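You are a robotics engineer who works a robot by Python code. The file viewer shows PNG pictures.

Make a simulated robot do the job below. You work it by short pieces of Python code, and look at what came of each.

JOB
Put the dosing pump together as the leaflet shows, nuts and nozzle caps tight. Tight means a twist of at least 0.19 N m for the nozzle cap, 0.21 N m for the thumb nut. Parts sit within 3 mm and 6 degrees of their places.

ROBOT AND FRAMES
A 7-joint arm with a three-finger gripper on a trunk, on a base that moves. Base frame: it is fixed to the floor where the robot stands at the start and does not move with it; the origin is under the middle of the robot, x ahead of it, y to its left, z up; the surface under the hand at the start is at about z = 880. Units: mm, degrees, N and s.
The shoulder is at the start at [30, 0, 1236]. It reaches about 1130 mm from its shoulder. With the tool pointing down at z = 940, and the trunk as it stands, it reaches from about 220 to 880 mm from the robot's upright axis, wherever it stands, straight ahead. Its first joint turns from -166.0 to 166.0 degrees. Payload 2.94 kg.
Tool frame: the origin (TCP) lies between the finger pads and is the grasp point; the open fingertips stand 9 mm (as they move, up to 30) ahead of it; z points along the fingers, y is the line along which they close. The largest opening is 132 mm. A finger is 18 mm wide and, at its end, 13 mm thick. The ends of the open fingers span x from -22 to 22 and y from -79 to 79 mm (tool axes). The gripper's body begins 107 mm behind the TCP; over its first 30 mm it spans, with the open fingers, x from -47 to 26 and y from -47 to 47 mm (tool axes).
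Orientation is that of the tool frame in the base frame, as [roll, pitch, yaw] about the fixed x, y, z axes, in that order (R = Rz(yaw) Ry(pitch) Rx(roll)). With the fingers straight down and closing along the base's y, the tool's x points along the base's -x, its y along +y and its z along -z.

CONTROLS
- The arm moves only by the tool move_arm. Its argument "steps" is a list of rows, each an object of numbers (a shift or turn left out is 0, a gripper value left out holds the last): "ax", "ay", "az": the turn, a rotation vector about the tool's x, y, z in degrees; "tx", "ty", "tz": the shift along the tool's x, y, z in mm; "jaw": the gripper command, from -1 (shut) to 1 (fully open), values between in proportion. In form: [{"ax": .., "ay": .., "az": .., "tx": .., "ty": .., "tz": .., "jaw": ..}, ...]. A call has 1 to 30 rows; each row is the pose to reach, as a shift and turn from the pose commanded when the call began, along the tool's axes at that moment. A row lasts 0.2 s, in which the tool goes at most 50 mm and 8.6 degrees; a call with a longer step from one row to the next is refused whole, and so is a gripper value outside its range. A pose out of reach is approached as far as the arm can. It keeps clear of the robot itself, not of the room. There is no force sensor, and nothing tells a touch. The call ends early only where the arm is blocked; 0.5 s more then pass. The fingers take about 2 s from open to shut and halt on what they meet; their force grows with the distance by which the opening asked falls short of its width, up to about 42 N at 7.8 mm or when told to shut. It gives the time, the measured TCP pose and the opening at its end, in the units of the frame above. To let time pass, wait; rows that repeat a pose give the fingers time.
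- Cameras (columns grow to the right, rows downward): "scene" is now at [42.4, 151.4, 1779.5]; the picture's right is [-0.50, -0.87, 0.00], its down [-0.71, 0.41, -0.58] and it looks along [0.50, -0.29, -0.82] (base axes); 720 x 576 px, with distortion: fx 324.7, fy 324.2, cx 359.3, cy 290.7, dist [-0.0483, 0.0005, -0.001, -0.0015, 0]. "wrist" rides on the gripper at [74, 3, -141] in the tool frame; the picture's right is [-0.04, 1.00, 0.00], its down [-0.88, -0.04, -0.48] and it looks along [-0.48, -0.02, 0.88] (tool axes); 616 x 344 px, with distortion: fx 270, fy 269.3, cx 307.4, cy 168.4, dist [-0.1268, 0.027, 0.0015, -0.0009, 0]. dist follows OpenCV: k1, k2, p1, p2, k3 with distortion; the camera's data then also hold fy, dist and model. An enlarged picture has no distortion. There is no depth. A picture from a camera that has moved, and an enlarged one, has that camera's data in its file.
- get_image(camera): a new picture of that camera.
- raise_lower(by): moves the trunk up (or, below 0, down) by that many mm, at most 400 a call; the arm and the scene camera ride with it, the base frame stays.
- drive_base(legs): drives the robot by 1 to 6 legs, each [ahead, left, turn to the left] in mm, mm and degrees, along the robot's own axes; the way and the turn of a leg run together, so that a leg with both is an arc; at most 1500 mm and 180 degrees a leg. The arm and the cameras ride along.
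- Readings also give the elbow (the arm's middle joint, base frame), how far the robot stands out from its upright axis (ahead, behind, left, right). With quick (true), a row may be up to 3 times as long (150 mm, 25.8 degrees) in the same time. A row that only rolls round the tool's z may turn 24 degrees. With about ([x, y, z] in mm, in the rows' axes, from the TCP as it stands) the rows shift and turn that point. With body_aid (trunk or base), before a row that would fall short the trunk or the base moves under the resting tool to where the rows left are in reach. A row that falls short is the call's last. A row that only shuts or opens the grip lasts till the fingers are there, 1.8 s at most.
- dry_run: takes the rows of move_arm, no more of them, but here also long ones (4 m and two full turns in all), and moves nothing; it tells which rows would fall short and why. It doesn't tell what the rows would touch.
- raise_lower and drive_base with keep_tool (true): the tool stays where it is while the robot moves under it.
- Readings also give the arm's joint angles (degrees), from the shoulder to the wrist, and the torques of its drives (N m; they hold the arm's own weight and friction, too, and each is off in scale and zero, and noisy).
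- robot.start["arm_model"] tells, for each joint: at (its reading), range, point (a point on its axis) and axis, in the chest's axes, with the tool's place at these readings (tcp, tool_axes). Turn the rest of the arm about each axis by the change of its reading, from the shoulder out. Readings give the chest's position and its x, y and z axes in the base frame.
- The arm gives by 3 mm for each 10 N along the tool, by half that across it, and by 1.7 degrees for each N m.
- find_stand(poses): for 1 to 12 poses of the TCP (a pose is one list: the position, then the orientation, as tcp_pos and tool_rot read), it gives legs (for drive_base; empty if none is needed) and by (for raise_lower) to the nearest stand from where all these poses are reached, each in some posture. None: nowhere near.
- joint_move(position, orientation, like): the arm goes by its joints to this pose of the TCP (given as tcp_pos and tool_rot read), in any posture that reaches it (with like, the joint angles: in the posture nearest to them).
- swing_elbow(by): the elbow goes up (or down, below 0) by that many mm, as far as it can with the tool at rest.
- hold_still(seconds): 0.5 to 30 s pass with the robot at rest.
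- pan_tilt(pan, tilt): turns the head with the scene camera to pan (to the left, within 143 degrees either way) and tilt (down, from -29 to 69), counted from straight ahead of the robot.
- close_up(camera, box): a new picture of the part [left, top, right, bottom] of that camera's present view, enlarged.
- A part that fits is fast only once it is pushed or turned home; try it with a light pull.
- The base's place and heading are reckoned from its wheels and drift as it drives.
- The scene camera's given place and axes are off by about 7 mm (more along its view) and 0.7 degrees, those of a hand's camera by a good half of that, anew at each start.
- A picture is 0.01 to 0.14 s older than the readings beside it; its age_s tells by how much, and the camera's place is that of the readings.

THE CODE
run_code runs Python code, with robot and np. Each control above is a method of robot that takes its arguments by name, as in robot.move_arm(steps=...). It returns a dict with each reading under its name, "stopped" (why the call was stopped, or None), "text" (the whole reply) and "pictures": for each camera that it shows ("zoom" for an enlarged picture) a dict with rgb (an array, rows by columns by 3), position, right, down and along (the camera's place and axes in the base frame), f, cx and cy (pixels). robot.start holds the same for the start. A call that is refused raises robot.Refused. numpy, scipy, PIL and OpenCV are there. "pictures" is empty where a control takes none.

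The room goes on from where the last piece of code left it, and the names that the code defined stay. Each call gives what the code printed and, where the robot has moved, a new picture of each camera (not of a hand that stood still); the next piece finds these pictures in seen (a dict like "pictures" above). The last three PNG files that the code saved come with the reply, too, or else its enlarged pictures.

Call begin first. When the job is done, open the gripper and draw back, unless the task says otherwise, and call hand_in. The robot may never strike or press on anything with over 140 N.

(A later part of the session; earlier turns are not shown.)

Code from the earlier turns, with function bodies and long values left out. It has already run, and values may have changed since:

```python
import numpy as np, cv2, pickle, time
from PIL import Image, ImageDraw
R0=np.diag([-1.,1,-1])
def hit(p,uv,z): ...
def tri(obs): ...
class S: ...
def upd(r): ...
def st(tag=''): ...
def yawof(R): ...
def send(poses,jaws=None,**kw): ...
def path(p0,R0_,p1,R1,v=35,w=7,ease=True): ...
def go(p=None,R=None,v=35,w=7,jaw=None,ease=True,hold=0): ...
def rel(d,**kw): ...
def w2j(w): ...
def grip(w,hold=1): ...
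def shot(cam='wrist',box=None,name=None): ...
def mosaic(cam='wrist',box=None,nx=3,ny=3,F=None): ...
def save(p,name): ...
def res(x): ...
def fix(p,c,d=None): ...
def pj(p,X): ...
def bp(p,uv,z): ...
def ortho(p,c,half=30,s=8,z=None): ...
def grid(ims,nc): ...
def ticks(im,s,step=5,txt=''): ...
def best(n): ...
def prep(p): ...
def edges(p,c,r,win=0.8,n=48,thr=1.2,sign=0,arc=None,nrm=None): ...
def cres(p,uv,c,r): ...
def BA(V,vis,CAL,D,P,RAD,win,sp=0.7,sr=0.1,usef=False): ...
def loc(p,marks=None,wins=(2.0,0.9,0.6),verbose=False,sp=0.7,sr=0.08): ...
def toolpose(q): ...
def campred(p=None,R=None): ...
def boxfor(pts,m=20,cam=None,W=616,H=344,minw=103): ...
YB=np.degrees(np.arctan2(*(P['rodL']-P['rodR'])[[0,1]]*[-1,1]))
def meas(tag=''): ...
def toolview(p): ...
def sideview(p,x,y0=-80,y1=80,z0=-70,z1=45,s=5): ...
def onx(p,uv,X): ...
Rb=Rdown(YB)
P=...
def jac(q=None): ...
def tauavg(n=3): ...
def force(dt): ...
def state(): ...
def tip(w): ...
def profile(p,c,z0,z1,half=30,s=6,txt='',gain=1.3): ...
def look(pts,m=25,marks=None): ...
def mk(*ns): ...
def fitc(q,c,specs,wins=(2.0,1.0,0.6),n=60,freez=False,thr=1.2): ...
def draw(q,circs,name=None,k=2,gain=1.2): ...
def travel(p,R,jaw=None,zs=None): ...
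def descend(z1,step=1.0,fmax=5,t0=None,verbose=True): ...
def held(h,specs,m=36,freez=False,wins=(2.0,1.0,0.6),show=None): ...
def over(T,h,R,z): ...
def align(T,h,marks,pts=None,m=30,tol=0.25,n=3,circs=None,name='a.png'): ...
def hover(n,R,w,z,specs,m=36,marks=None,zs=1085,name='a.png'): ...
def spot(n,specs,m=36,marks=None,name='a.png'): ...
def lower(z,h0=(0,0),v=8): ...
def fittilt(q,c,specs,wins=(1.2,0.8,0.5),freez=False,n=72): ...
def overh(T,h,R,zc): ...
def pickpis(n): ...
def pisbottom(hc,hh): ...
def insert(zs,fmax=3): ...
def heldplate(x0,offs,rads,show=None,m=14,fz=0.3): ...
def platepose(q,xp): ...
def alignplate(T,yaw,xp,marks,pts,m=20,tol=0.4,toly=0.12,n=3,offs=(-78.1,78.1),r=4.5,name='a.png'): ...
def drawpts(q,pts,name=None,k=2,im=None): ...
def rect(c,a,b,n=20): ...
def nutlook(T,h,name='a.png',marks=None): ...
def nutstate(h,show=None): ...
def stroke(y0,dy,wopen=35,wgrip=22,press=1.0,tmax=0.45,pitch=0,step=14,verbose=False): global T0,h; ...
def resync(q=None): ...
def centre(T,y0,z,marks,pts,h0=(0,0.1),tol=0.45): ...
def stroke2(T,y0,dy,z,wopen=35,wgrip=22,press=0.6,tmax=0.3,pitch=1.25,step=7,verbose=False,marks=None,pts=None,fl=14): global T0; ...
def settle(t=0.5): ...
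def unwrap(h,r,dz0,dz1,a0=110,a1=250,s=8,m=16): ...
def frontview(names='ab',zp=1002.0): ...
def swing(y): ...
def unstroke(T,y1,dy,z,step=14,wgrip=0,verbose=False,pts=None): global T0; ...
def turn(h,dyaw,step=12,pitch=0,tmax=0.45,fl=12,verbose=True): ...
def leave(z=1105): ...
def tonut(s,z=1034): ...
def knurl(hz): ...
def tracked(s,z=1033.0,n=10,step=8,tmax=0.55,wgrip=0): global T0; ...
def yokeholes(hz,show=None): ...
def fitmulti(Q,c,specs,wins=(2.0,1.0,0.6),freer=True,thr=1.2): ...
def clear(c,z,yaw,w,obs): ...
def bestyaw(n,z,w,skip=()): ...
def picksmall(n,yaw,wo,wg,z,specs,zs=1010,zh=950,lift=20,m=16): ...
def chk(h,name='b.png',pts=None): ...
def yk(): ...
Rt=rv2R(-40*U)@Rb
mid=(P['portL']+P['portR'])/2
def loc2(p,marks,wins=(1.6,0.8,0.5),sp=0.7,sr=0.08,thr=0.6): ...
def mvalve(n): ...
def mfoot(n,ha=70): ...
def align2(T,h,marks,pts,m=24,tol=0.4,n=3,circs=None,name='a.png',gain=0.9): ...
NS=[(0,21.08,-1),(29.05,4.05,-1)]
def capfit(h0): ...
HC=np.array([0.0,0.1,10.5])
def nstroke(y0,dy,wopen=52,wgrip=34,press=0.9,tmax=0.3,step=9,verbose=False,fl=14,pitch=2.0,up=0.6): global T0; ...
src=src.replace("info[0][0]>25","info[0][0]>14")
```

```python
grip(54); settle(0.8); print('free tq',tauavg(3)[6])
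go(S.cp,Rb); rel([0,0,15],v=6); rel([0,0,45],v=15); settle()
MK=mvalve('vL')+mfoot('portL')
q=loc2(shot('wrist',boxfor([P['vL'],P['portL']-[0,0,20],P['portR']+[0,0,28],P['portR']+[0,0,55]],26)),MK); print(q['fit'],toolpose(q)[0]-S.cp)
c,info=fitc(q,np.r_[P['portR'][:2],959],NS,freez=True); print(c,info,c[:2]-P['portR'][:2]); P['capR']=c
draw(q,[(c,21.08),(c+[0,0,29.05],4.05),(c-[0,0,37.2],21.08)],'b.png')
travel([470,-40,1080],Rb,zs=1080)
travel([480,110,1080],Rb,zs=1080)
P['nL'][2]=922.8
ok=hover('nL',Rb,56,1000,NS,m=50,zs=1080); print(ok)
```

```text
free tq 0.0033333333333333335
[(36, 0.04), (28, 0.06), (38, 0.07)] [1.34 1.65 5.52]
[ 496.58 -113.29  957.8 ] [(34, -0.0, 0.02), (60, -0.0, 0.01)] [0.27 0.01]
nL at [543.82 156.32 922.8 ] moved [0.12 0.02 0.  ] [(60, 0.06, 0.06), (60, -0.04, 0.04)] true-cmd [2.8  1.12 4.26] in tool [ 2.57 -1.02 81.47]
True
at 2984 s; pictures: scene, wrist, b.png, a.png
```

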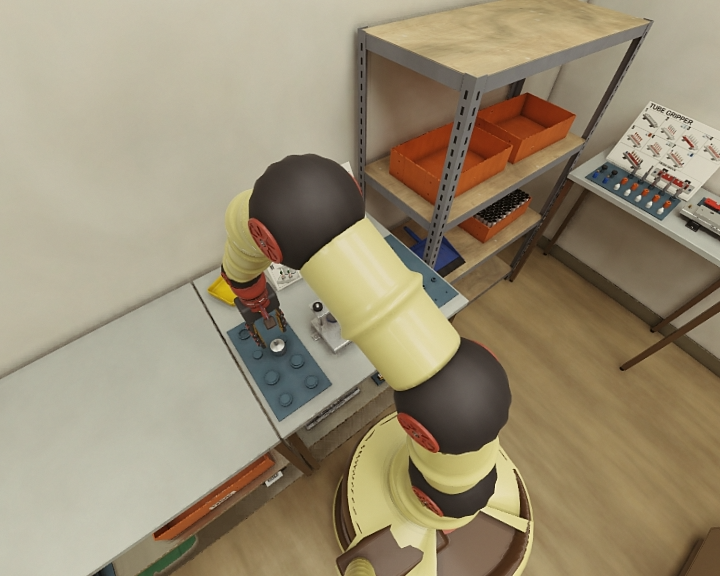

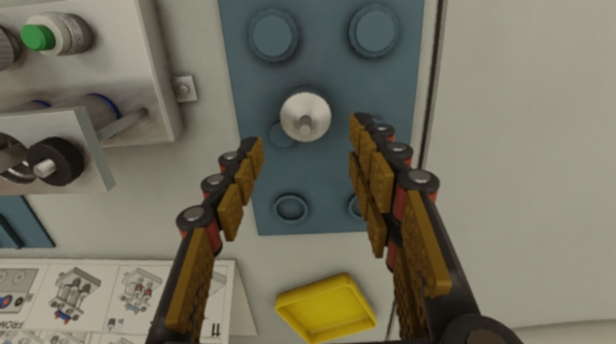

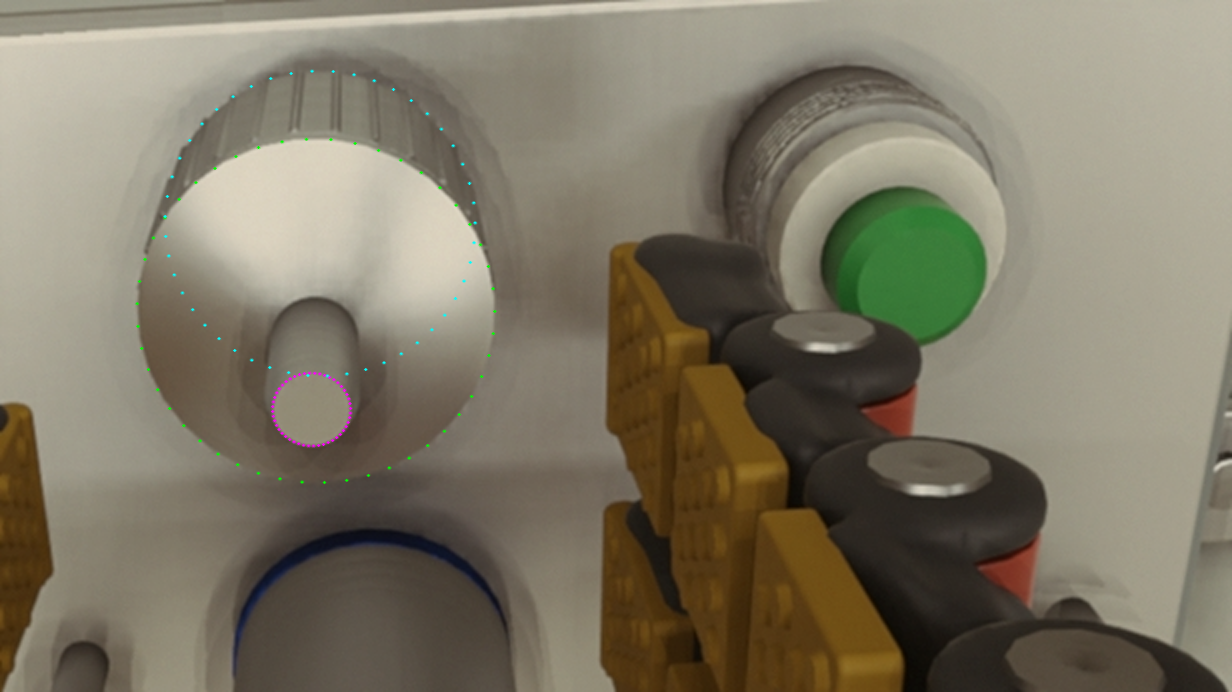

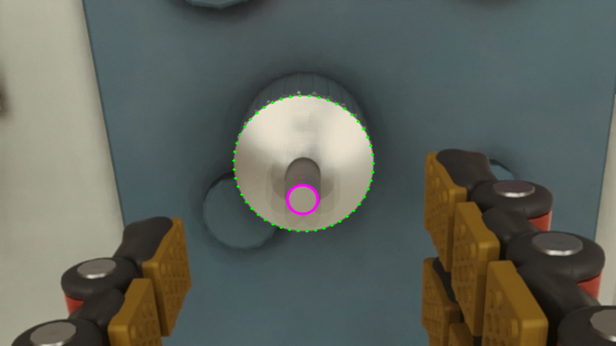

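```python
S.cp=S.cp+np.array([2.2,1.2,4.8])
h=picksmall('nL',YB,56,36,934.0,NS,zs=1000,zh=975,lift=22,m=30)
r=fittilt(S.hq,R0@h,NS); print(r)
hh,ok,info=capfit(h); print(hh,ok,info)
q=S.hq; c=R0@hh
draw(q,[(c+[0,0,dz],r) for dz,r in ((0,21.08),(29.05,4.05),(-37.3,21.08))],'a.png')
```

```text
nL at [544.7  155.72 922.8 ] moved [ 1.   -0.58  0.  ] [(60, 0.06, 0.06), (60, -0.02, 0.02)] true-cmd [ 0.7  -1.29  2.2 ] in tool [-0.59  0.52 54.4 ]
nL at [543.43 156.41 922.8 ] moved [-0.27  0.11  0.  ] [(60, -0.04, 0.04), (58, -0.01, 0.01)] true-cmd [-0.65  0.33  0.34] in tool [-0.02 -0.75 17.54]
[(938.0, 0.1, 0.2, 0.3), (936.0, -0.0, -0.0, -0.2), (934.0, 0.2, 0.2, 0.3), (933.1, -0.1, -0.2, 0.6)]
nL at [544.86 155.05 922.8 ] moved [ 1.16 -1.25  0.  ] [(56, 0.05, 0.05), (59, -0.0, 0.03)] true-cmd [ 0.66 -1.02  1.07] in tool [-0.26 -0.06 11.37]
 p [543.2 156.2 934.5] cmd [543.98 156.07 933.11] d [-0.78  0.13  1.39] rot err [-0.03  0.2  -0.36] yaw 7.6 w 40.6 t 2997.1
F [-0.29  0.28 -0.95]
held [-0.91 -0.19 11.48] [(52, 0.12, 0.14), (59, 0.03, 0.03)]
held [-0.47 -0.15 10.72] [(51, 0.01, 0.03), (60, -0.0, 0.02)]
(array([  0.49,  -0.15, -10.71,  -0.02,  -0.1 ]), 0.01712329554329095, 137)
[-0.45 -0.15 10.71] True [(51, 0.01, 0.04), (59, -0.0, 0.02)]
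at 3002 s; pictures: scene, wrist, b.png, a.png
```

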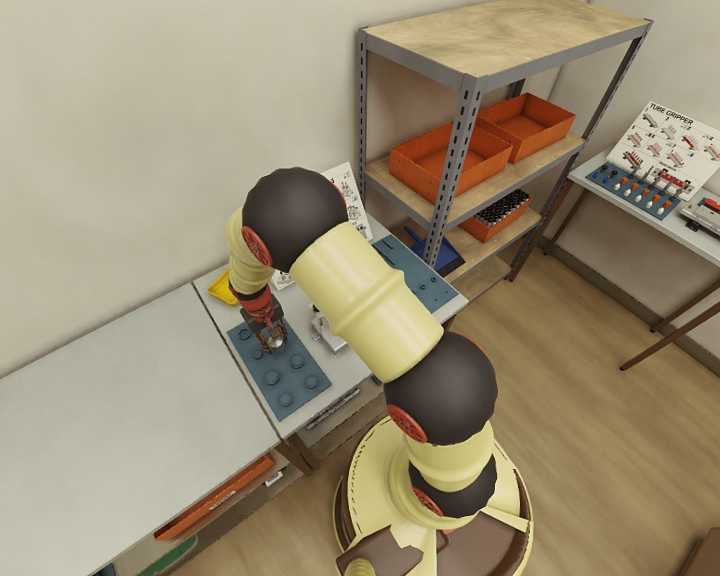

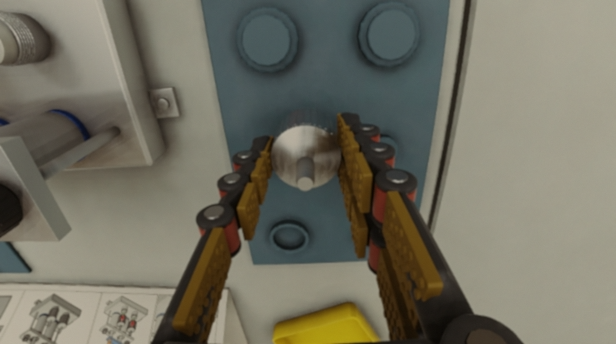

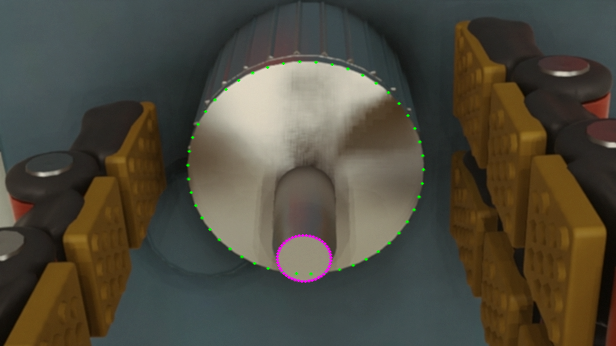

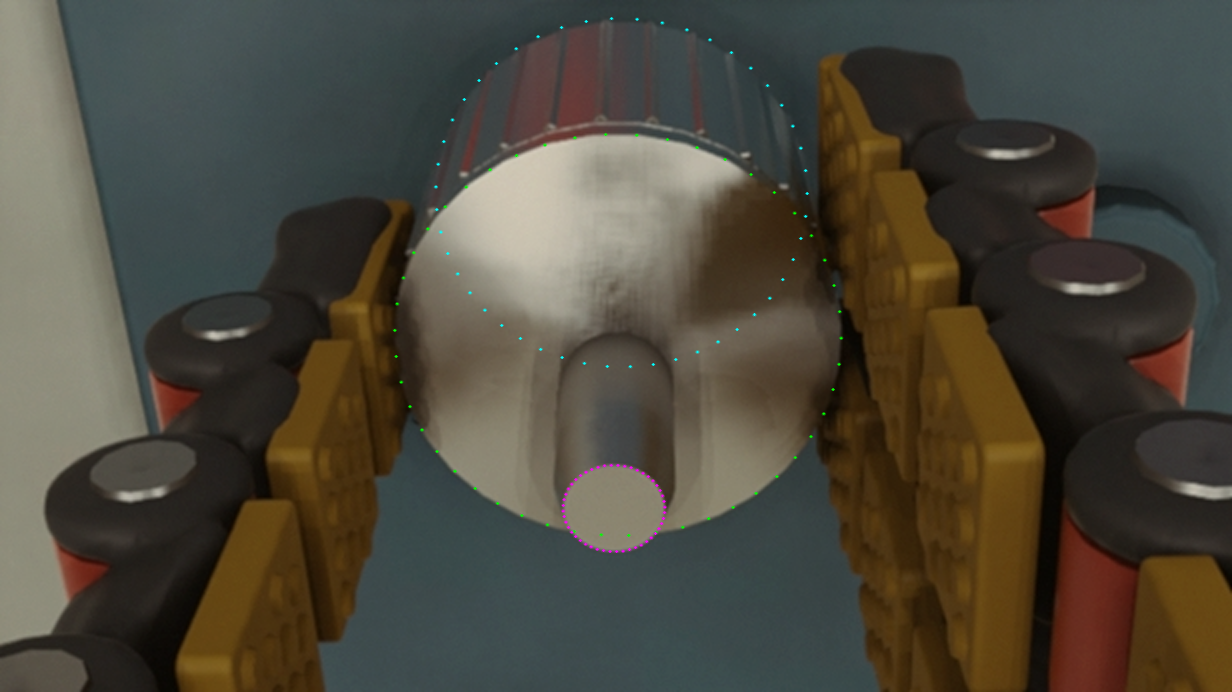

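```python
h=hh.copy(); hb=h+[0,0,37.2]
P['capR'][:2]=(P['capR'][:2]+P['portR'][:2])/2
rel([0,0,30],v=15)
travel([465,90,1080],Rb,zs=1080)
T=P['portL']
travel(overh(T,hb,Rb,985),Rb,zs=1080)
mcap=lambda n:[(P[n],21.08,-1,None),(P[n]+[0,0,29.05],4.05,-1,None)]
pts=[P['capR'],P['capR']+[0,0,22],P['portL']-[0,0,20]]
MK=mcap('capR')+mfoot('portL',60)
q=align2(T,hb,MK,pts,25,tol=0.5,circs=[(0,21.08),(37.2,21.08)],name='b.png')
rel([0,0,-28],v=8,hold=1)
MK=mcap('capR')+mfoot('portL',35)
q=align2(T,hb,MK,pts,25,tol=0.4,circs=[(0,21.08),(37.2,21.08)],name='a.png')
st()
```

```text
part at [484.36 -42.11 984.11] err [1.93 0.25] true-cmd [-1.67 -0.22 -0.89] tilt [-0.04  0.31 -0.36] [(18, 0.08), (39, 0.03), (40, 0.03)]
part at [486.43 -42.09 983.74] err [-0.13  0.23] true-cmd [-1.36 -0.44 -1.25] tilt [-0.01  0.29 -0.33] [(19, 0.1), (39, 0.03), (40, 0.04)]
part at [487.23 -41.89 957.75] err [-0.93  0.03] true-cmd [-0.56 -0.26  0.76] tilt [ 0.01  0.29 -0.34] [(19, 0.03), (40, 0.03), (23, 0.04)]
part at [486.21 -41.27 957.34] err [ 0.09 -0.59] true-cmd [-0.75  0.29  0.34] tilt [ 0.06  0.28 -0.31] [(20, 0.06), (40, 0.04), (40, 0.05)]
part at [486.56 -42.63 956.62] err [-0.26  0.77] true-cmd [-0.49 -0.49 -0.38] tilt [ 0.01  0.28 -0.34] [(18, 0.05), (40, 0.04), (36, 0.04)]
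 p [ 487.2  -44.4 1004.3] cmd [ 486.81  -42.07 1004.91] d [ 0.39 -2.33 -0.61] rot err [-0.03  0.2  -0.36] yaw 7.6 w 40.6 t 3015.7
at 3016 s; pictures: scene, wrist, b.png, a.png
```

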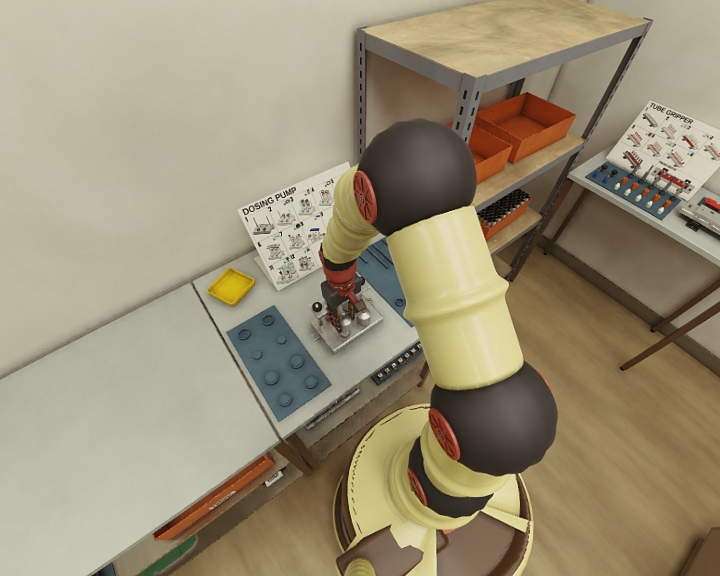

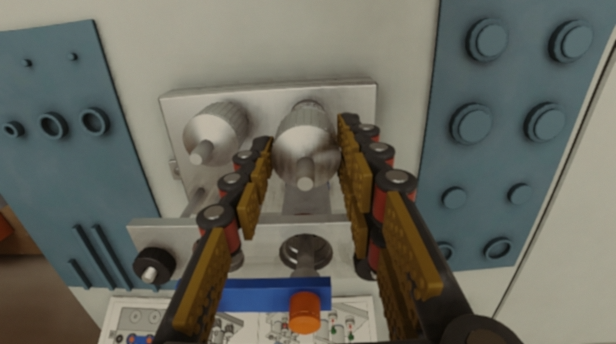

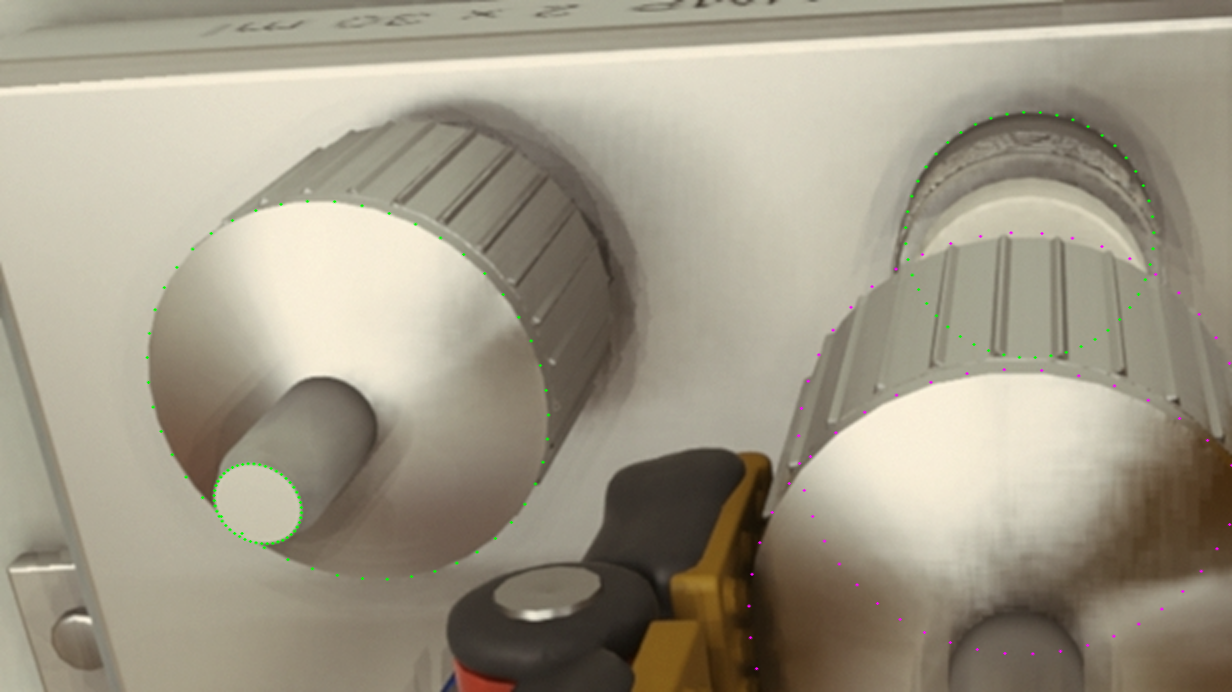

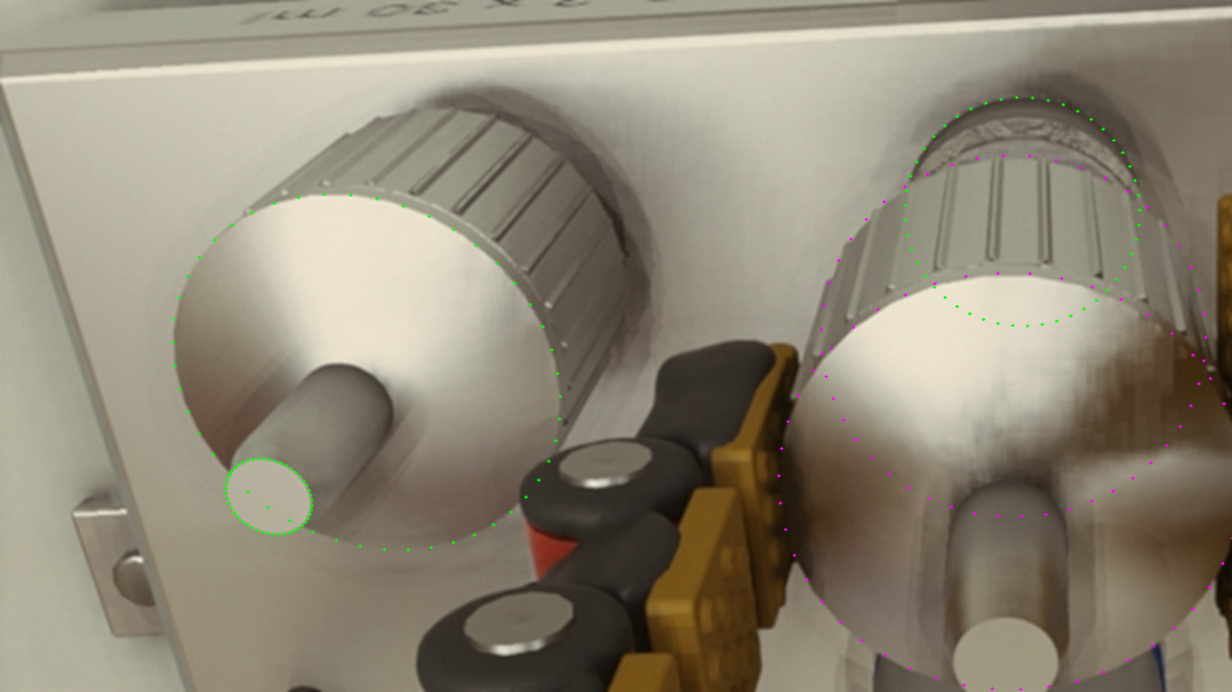

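```python
rel([-0.1,0.4,0])
f=insert([(S.cp[2]-14,2.0)],fmax=3); t0=S.t0.copy()
MK=mcap('capR')
q=align2(T,hb,MK,pts,25,tol=0.6,n=2,name=None,gain=0.6)
f=descend(970,1.0,4,t0=t0); st()
q=align2(T,hb,MK,pts,25,n=1,circs=[(0,21.08),(37.2,21.08)],name='a.png')
```

```text
[(1002.9, 0.0, -0.5, 0.4), (1000.9, 0.0, -0.4, 0.4), (998.9, 0.0, -0.1, 0.5), (996.9, -0.0, -0.2, 0.4), (994.9, -0.1, 0.1, 0.2), (992.9, 0.1, -0.1, 0.2), (990.9, 0.1, 0.1, 0.3)]
part at [485.57 -41.78 943.15] err [ 0.73 -0.09] true-cmd [-1.36 -0.03  0.16] tilt [ 0.01  0.29 -0.26] [(19, 0.07), (40, 0.02)]
part at [486.26 -42.18 942.81] err [0.04 0.31] true-cmd [-1.07 -0.43 -0.19] tilt [ 0.07  0.35 -0.29] [(19, 0.05), (40, 0.03)]
[(989.9, 0.2, 0.0, 0.0), (988.9, 0.1, 0.0, 0.4), (987.9, 0.2, 0.1, -0.1), (986.9, 0.1, 0.1, -0.6), (985.9, 0.0, -0.2, 0.3), (984.9, 0.4, -0.2, -1.1), (983.9, 0.3, -0.1, -0.4), (982.9, 0.2, 0.1, -1.0), (981.9, 0.2, 0.2, -0.1), (980.9, 0.4, 0.1, -0.3), (979.9, 0.4, -0.7, -0.7), (978.9, 0.2, -0.3, 0.0), (977.9, 0.3, -0.4, -0.8), (976.9, 0.9, -0.8, -0.8), (975.9, 0.9, -0.8, -0.6), (974.9, 2.2, -1.5, -1.4), (973.9, 1.3, -4.1, 2.4), (972.9, 0.4, -3.9, 4.3)]
 p [486.7 -42.3 975.5] cmd [487.15 -41.72 972.91] d [-0.45 -0.58  2.59] rot err [ 0.06  0.31 -0.36] yaw 7.6 w 40.5 t 3044.1
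part at [486.28 -41.47 927.05] err [ 0.02 -0.4 ] true-cmd [-1.13  0.14  2.06] tilt [ 0.24  0.25 -0.26] [(21, 0.03), (40, 0.03)]
at 3045 s; pictures: scene, wrist, a.png
```

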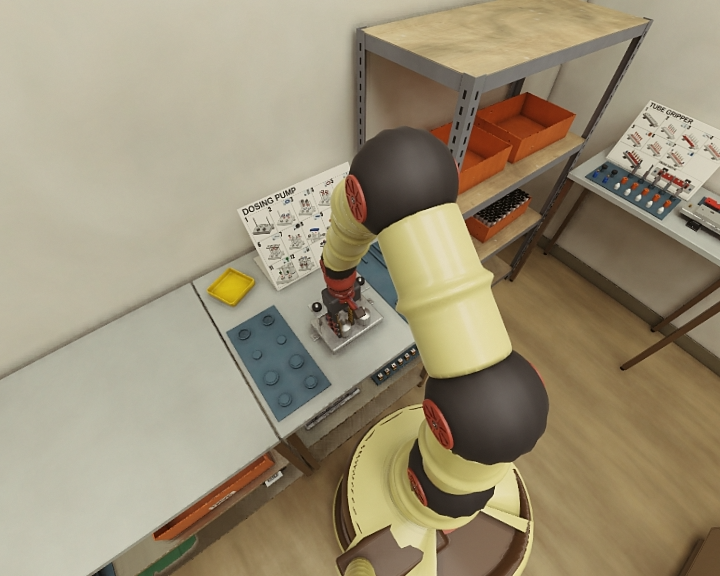

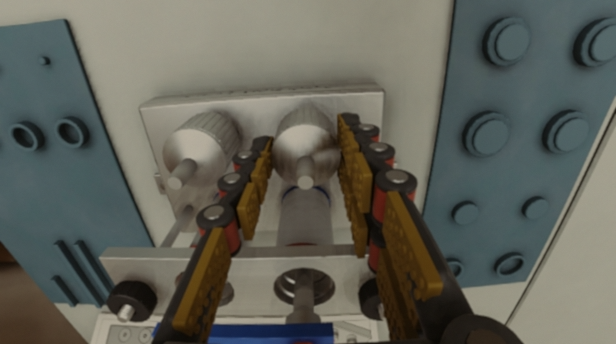

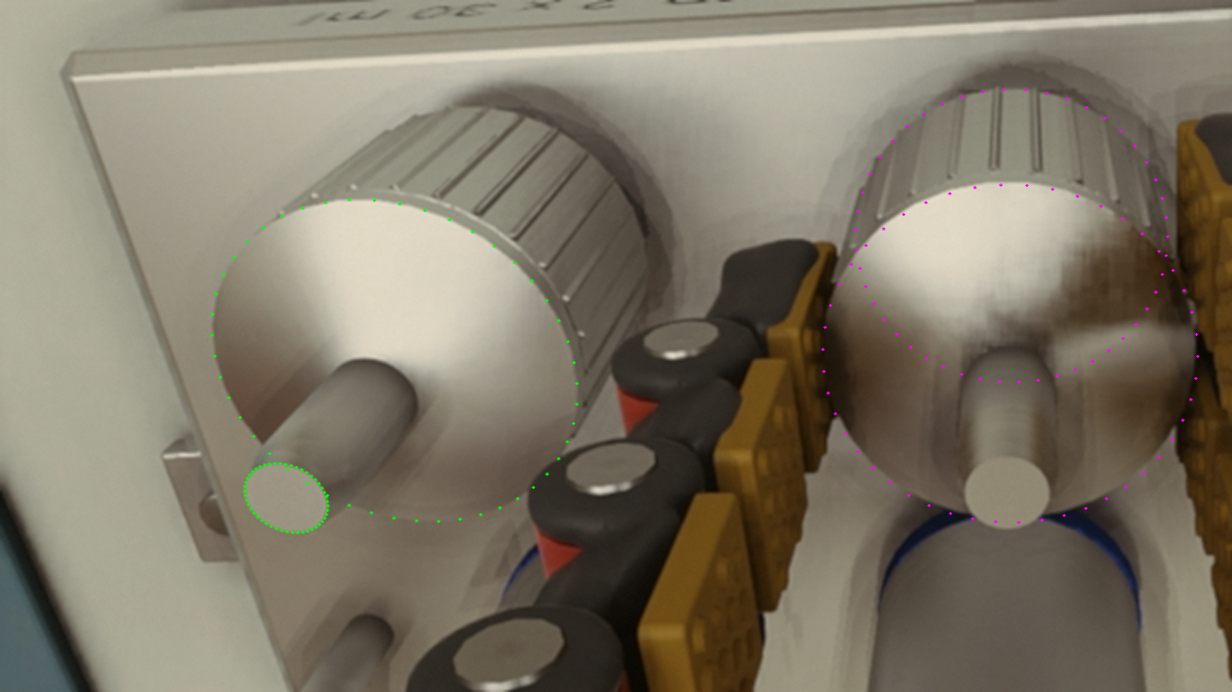

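```python
T0=t0.copy(); rel([0,-0.4,0.4])
tq,f=turn(h,-24,step=6,pitch=2,tmax=0.3,fl=12); st()
for k in range(6):
    tq,f=nstroke(YB+46,-72,wopen=51)
    if abs(tq)>0.3 or np.linalg.norm(f)>14: break
v=shot('scene',[295,270,385,342],'b.png')
```

```text
(2.0, -0.1, 0.03, (-0.3, -1.1, 4.8), 40.5)
(-4.0, -0.1, 0.03, (-0.2, -0.6, 4.9), 40.5)
(-10.0, -0.2, 0.01, (-0.3, -0.9, 5.0), 40.5)
(-16.0, -0.2, 0.01, (2.4, 1.4, 2.7), 40.5)
 p [486.6 -42.5 975.4] cmd [487.22 -41.93 973.18] d [-0.62 -0.57  2.22] rot err [ 0.32  0.01 -0.16] yaw -16.2 w 40.5 t 3049.0
rim z 963.5 off [-0.27 -0.34 -0.25] w 40.8 40.8 end yaw -18 tq [0.04, -0.01, 0.05, -0.02, 0.01, 0.05, -0.01, 0.0] F [-1.77  1.03 -1.32]
rim z 964.2 off [ 0.37 -0.52  0.59] w 40.7 40.7 end yaw -18 tq [0.03, -0.01, 0.06, -0.04, -0.01, -0.0, 0.01, 0.0] F [-0.65 -2.52  2.43]
rim z 963.8 off [-0.44  0.23  0.6 ] w 41.0 40.3 end yaw -18 tq [0.04, -0.02, 0.05, 0.03, -0.04, 0.01, 0.1, 0.02] F [-0.33  2.94  1.24]
rim z 963.1 off [-0.24 -0.05 -0.55] w 40.7 40.7 end yaw -18 tq [0.03, 0.04, 0.07, 0.08, 0.01, 0.07, 0.0, 0.01] F [ 1.97 -3.69  0.89]
rim z 962.8 off [ 0.22  0.18 -0.33] w 40.7 40.7 end yaw -18 tq [0.03, -0.02, -0.05, 0.04, 0.01, -0.03, 0.03, -0.03] F [ 1.34 -4.14  1.07]
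rim z 961.5 off [-0.16  0.41 -0.61] w 40.9 40.9 end yaw -18 tq [0.03, -0.01, 0.01, 0.05, -0.02, 0.02, 0.0, 0.04] F [-5.27 -3.94  2.52]
at 3161 s; pictures: scene, wrist, b.png
```

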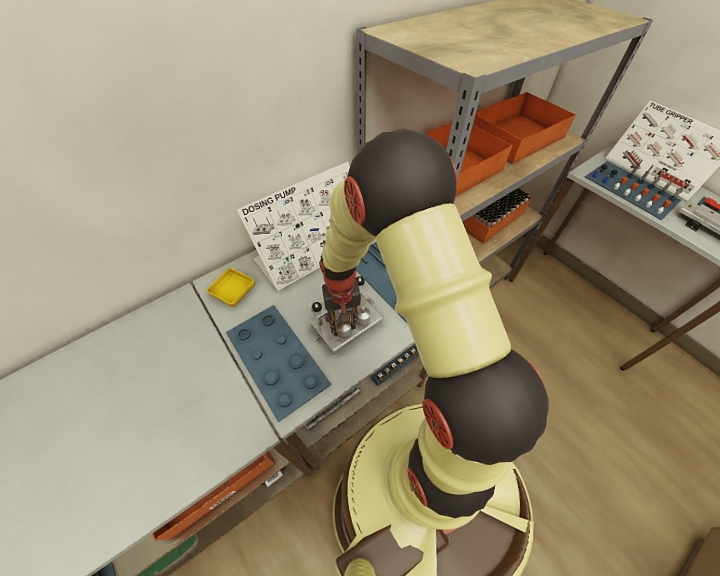

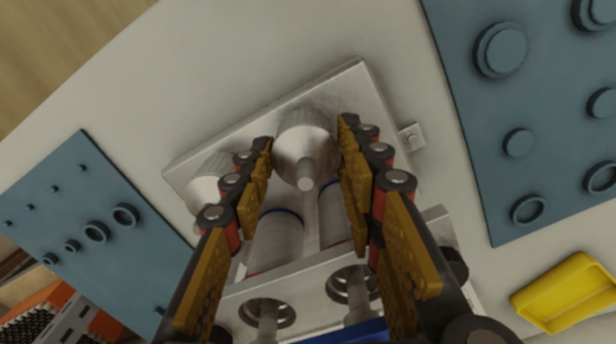

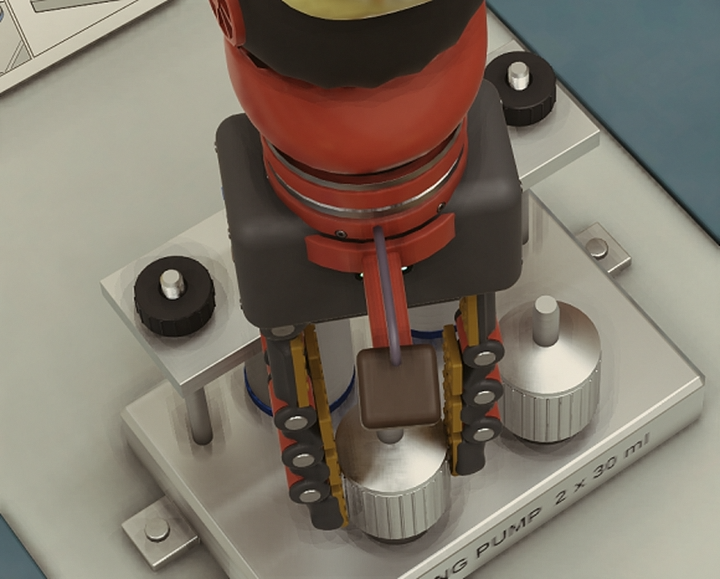

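```python
for k in range(10):
    tq,f=nstroke(YB+46,-72,wopen=51,step=9 if k<7 else 6,tmax=0.27)
    if abs(tq)>0.27 or np.linalg.norm(f)>14: break
v=shot('scene',[295,270,385,342],'b.png')
```

```text
rim z 962.8 off [-0.52 -0.56  0.21] w 41.0 41.0 end yaw -18 tq [-0.01, 0.05, 0.05, 0.04, 0.01, 0.01, -0.01, 0.02] F [ 1.73 -2.9   3.75]
rim z 961.5 off [ 0.05 -0.08 -0.15] w 40.4 40.4 end yaw -18 tq [0.04, 0.02, 0.0, -0.02, 0.03, -0.03, 0.07, -0.03] F [2.97 0.45 2.59]
rim z 960.6 off [0.02 0.24 0.28] w 40.7 40.7 end yaw -18 tq [-0.04, 0.06, 0.05, 0.06, 0.04, 0.04, -0.03, 0.01] F [-1.42 -3.75  1.69]
rim z 960.5 off [-0.32  0.17  0.02] w 40.7 40.7 end yaw -18 tq [0.06, 0.08, 0.01, 0.06, -0.01, -0.01, 0.04, 0.01] F [ 0.08 -3.07  1.97]
rim z 961.1 off [ 0.04 -0.14 -0.24] w 41.0 41.0 end yaw -18 tq [0.07, 0.0, 0.01, -0.0, -0.0, -0.01, 0.04, -0.01] F [-1.57 -0.39  4.87]
rim z 960.4 off [-0.22 -0.3  -0.02] w 40.7 40.7 end yaw -18 tq [0.04, -0.01, 0.07, 0.02, -0.01, 0.04, 0.01, -0.03] F [-0.39 -1.17  0.77]
rim z 959.8 off [0.14 0.15 0.38] w 40.3 40.3 end yaw -18 tq [0.01, 0.0, 0.06, 0.05, 0.04, 0.07, 0.02, 0.07] F [-4.27 -0.91  1.15]
rim z 959.1 off [-0.88 -0.1  -0.16] w 40.9 40.9 end yaw -18 tq [0.03, 0.0, 0.01, 0.05, 0.01, -0.02, -0.03, -0.01, -0.1, 0.06, 0.06, -0.04] F [ 1.11 -0.51  1.01]
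rim z 959.1 off [ 0.55 -0.55  0.31] w 40.5 40.5 end yaw 6 tq [0.01, 0.02, -0.02, 0.04, 0.12, 0.18, 0.23, 0.35] F [ 2.72 -2.99  0.44]
at 3330 s; pictures: scene, wrist, b.png
```

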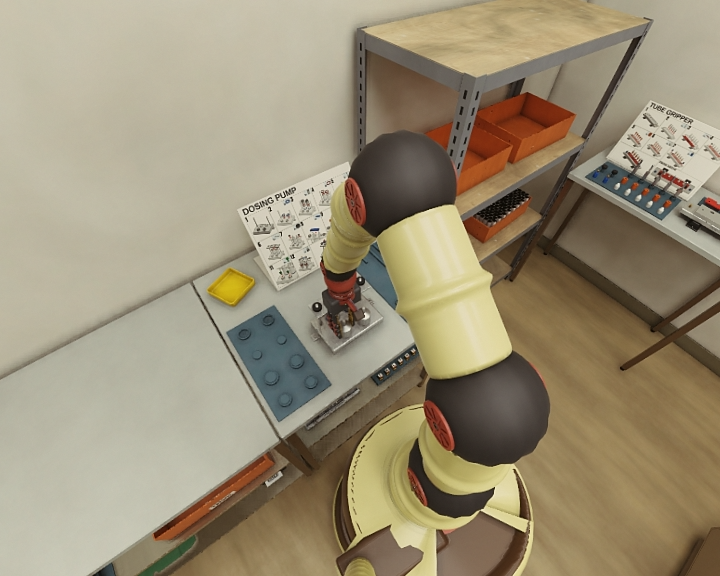

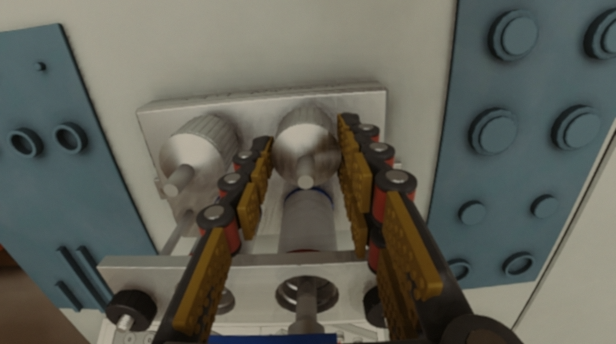

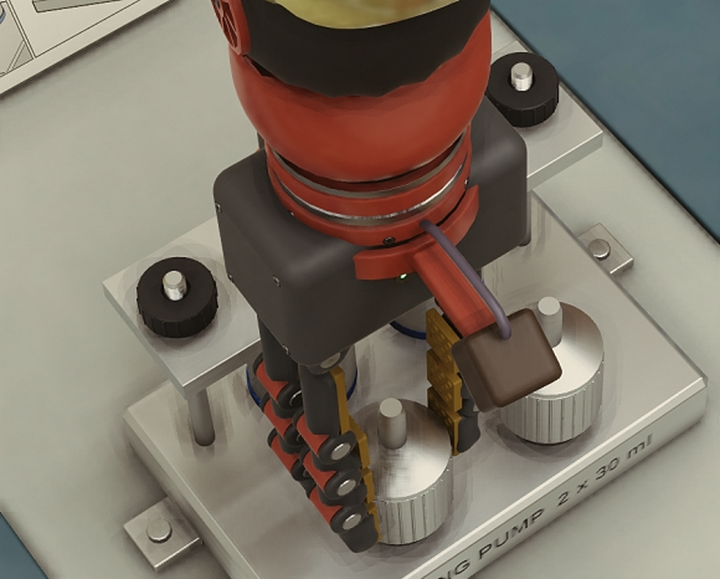

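```python
print('held',tauavg(4)[6])
tq,f=turn([0,0.1,0],-18,step=2,tmax=0.45,pitch=2,fl=14)
print('held',tauavg(6)[6],'twist of hand',yawof(S.R)-yawof(S.cR))
```

```text
held 0.39249999999999996
(4.0, 0.5, 0.33, (1.2, -4.6, 3.8), 40.5)
(2.0, 0.5, 0.33, (0.5, -1.8, 3.7), 40.5)
(-0.0, 0.6, 0.38, (0.4, -1.4, 3.8), 40.5)
(-2.0, 0.7, 0.45, (-2.3, -0.6, 5.0), 40.5)
(-4.0, 0.4, 0.48, (-1.9, -0.4, 4.3), 40.5)
held 0.40499999999999997 twist of hand 0.44196729945684377
at 3340 s; pictures: scene, wrist
```

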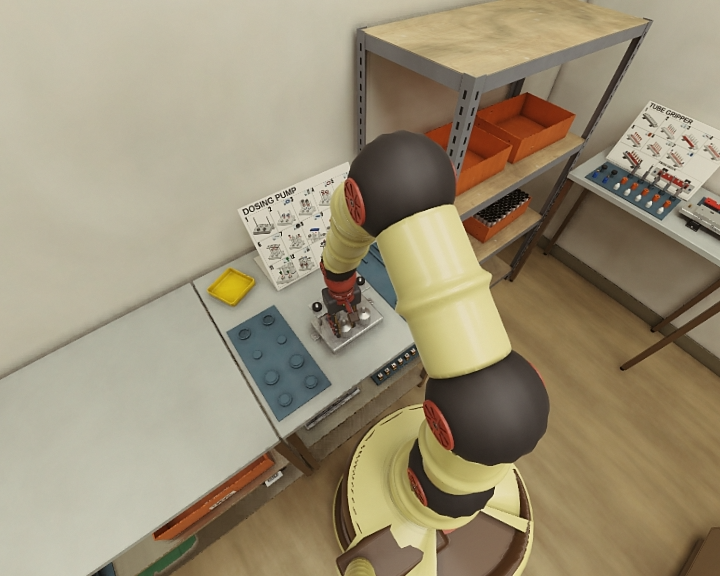

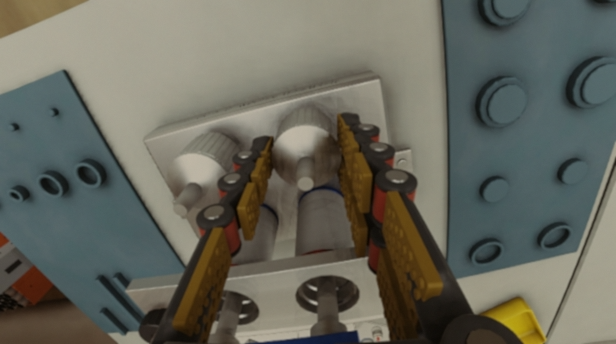

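```python
tq,f=turn([0,0.1,0],-6,step=2,tmax=0.52,pitch=2,fl=14)
print('held',tauavg(6)[6],'twist of hand',yawof(S.R)-yawof(S.cR))
rel([0,0,0.7]); grip(51); settle(0.8); print('free tq',tauavg(3)[6])
rel([0,0,15],v=6); rel([0,0,50],v=15); go(S.cp,Rb); settle()
go([mid[0]-25,mid[1],1075],Rb,v=20); grip(100); settle(1.0)
q=look([P['capR'],P['capR']+[0,0,29],P['portL']+[0,0,26],P['portL']+[0,0,55]],28)
C=[]
for n in ('portL','portR'):
    c,info=fitc(q,np.r_[P[n][:2],958],NS,freez=True); print(n,c,info,c[:2]-P[n][:2]); C+=[(c,21.08,0),(c+[0,0,29.05],4.05,0)]
    print(fittilt(q,c,NS))
draw(q,C,'a.png')
```

```text
(-6.0, 0.4, 0.48, (-2.5, -0.2, 2.0), 40.5)
(-8.0, 0.5, 0.51, (-4.1, -3.5, 2.1), 40.5)
(-10.0, 0.9, 0.43, (-3.7, -0.5, 4.1), 40.5)
held 0.4716666666666667 twist of hand 0.7412691642116265
free tq 0.006666666666666668
portL [486.48 -41.46 958.45] [(36, 0.0, 0.03), (60, -0.0, 0.01)] [0.19 0.4 ]
(array([486.44, -41.46, 958.45,   0.01,   0.11]), 0.015433699272182633, 118)
portR [ 496.32 -113.04  958.52] [(26, -0.0, 0.04), (60, -0.0, 0.01)] [0.01 0.25]
(array([ 496.32, -113.01,  958.52,    0.09,    0.  ]), 0.018370327125196262, 107)
at 3359 s; pictures: scene, wrist, a.png
```

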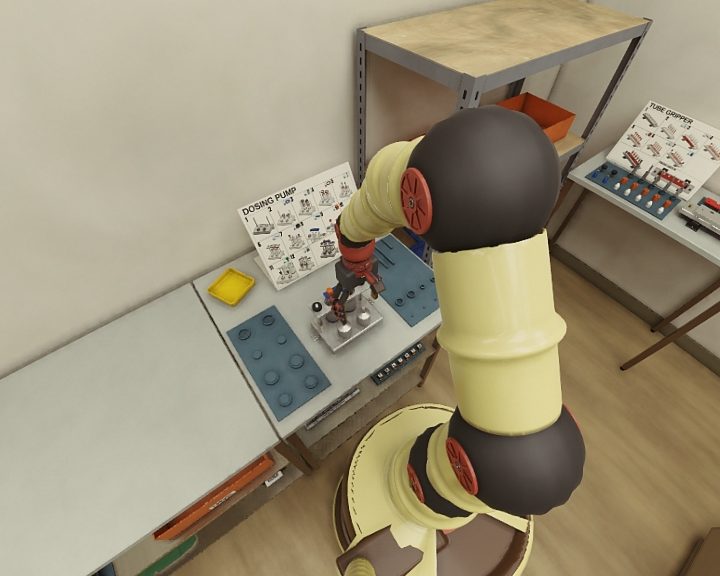

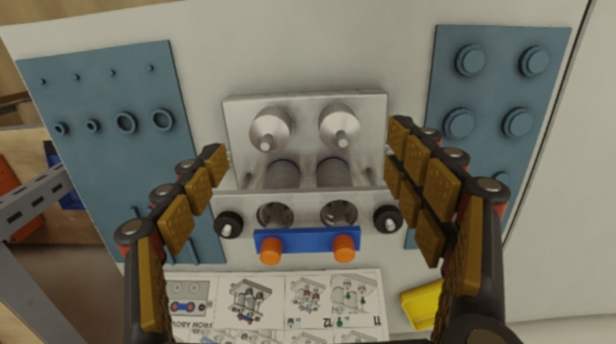

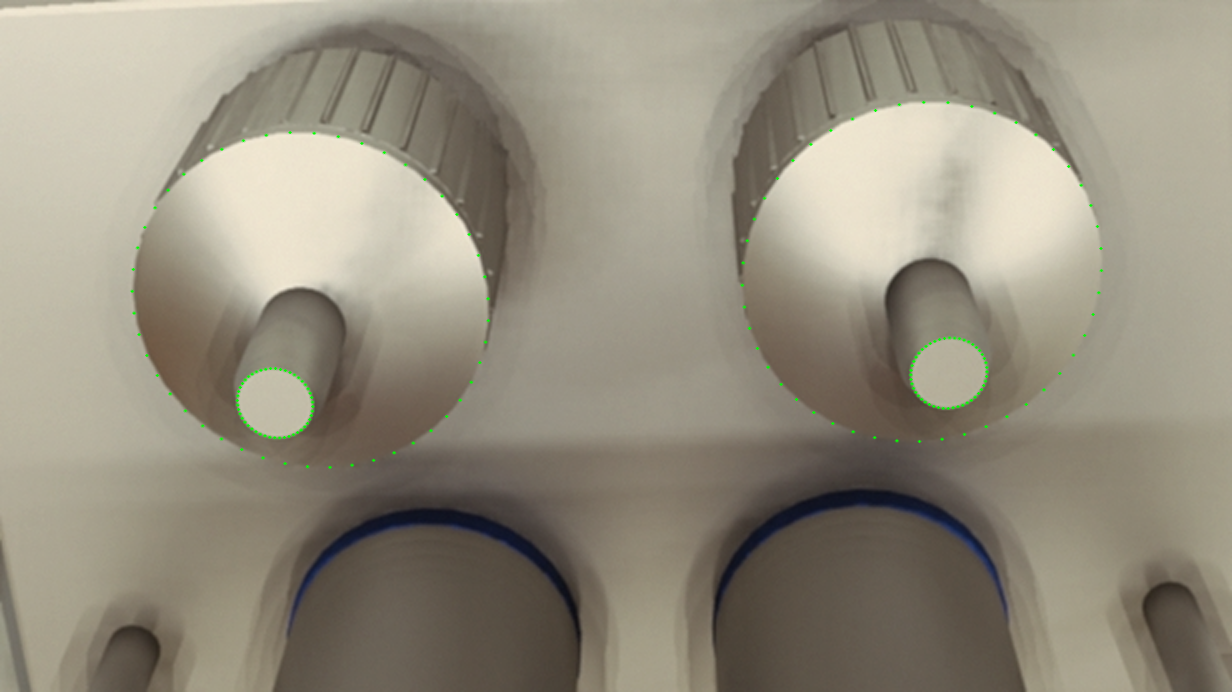

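```python
go((410,-89,1085),Rb,jaw=1,v=25)
go((410,-89,1060),Rt,v=20)
go((415,-88,1000),Rt,v=15,hold=1); settle()
v=shot('wrist',[150,40,470,330]); im=Image.fromarray(v['rgb'].astype('uint8')).rotate(180); im.resize((im.width*2,im.height*2),Image.LANCZOS).save('a.png')
v=shot('wrist',boxfor([np.r_[P['rodL'][:2],1005],np.r_[P['rodR'][:2],1005],np.r_[P['pL'][:2],1050]],24)); im=Image.fromarray(v['rgb'].astype('uint8')).rotate(180); im.resize((im.width*2,im.height*2),Image.LANCZOS).save('b.png')
```

```text
at 3366 s; pictures: scene, wrist, a.png, b.png
```

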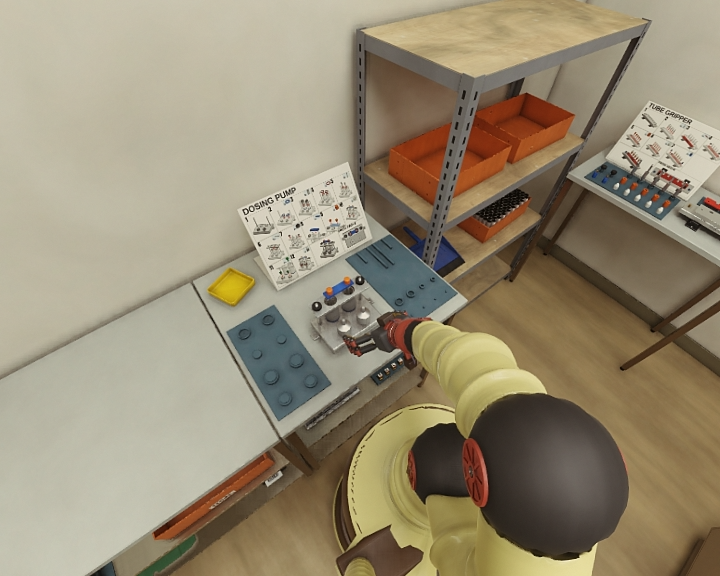

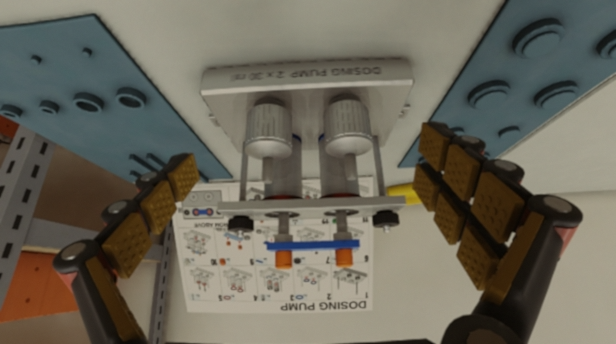

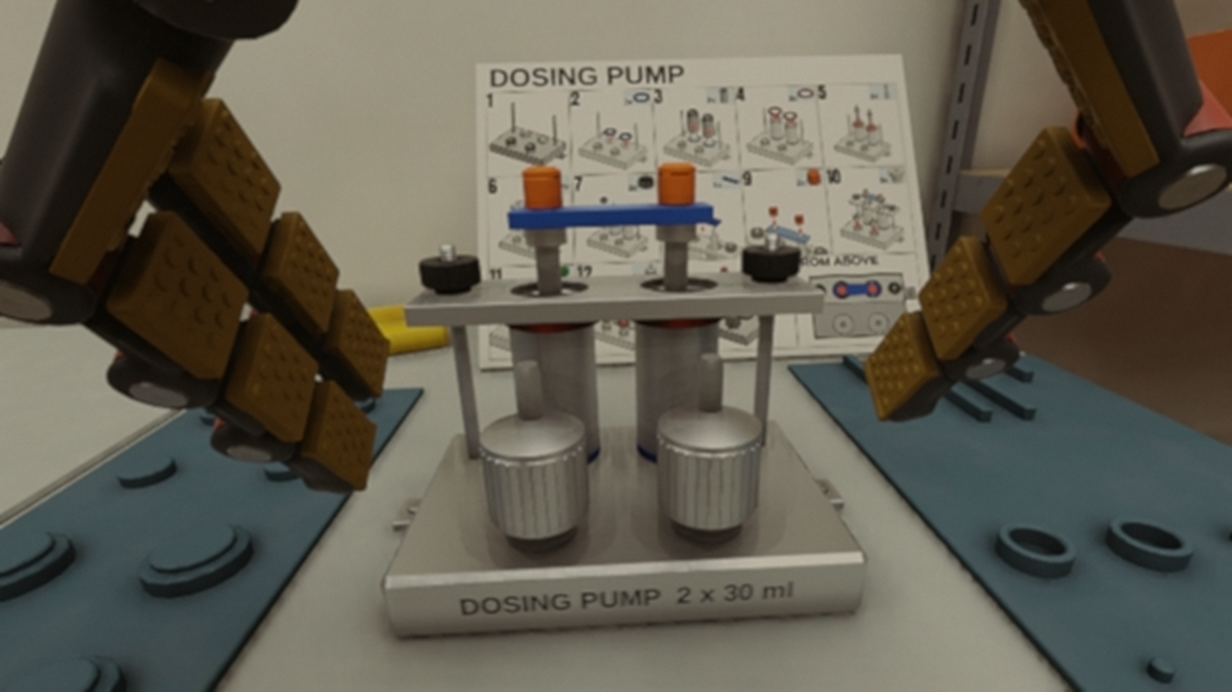

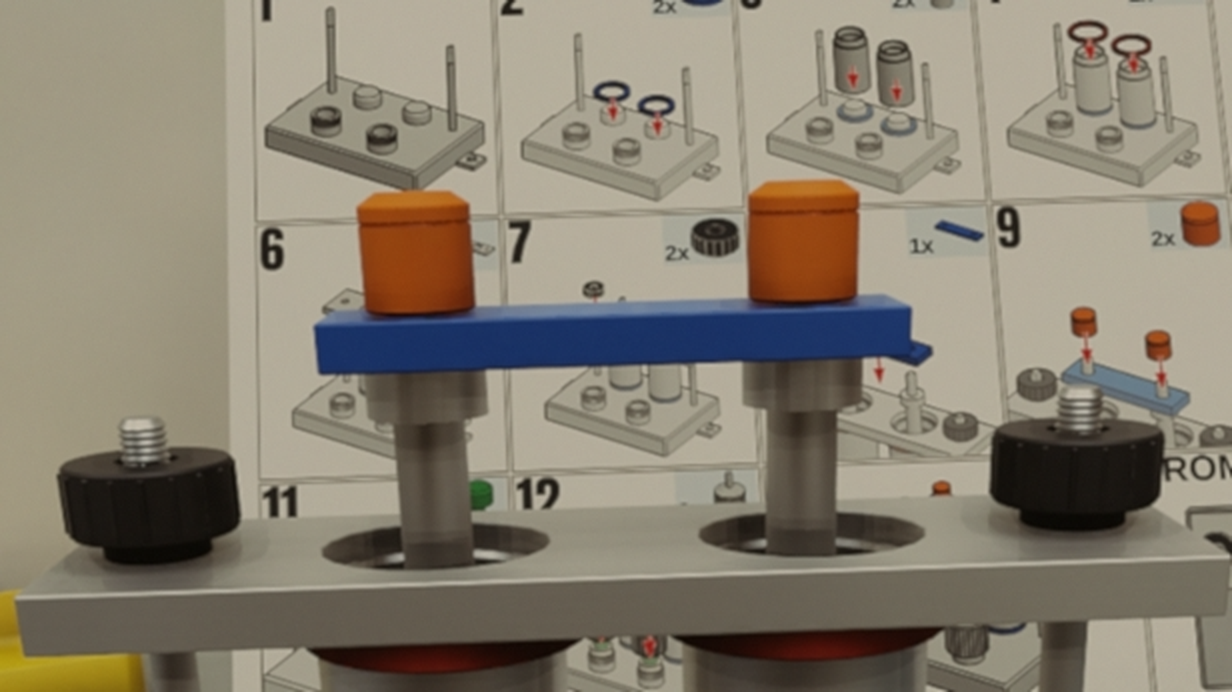

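```python
go((405,-89,1080),Rt,v=25); go((395,-150,1180),Rb,v=30,hold=1); settle(2.0); st()
v=shot('scene',[285,250,405,360],'a.png')
```

```text
p [ 393.4 -150.6 1187. ] cmd [ 395. -150. 1180.] d [-1.6 -0.6  7. ] rot err [ 0.21 -0.07 -0.36] yaw 7.6 w 131.7 t 3372.1
at 3372 s; pictures: scene, wrist, a.png
```

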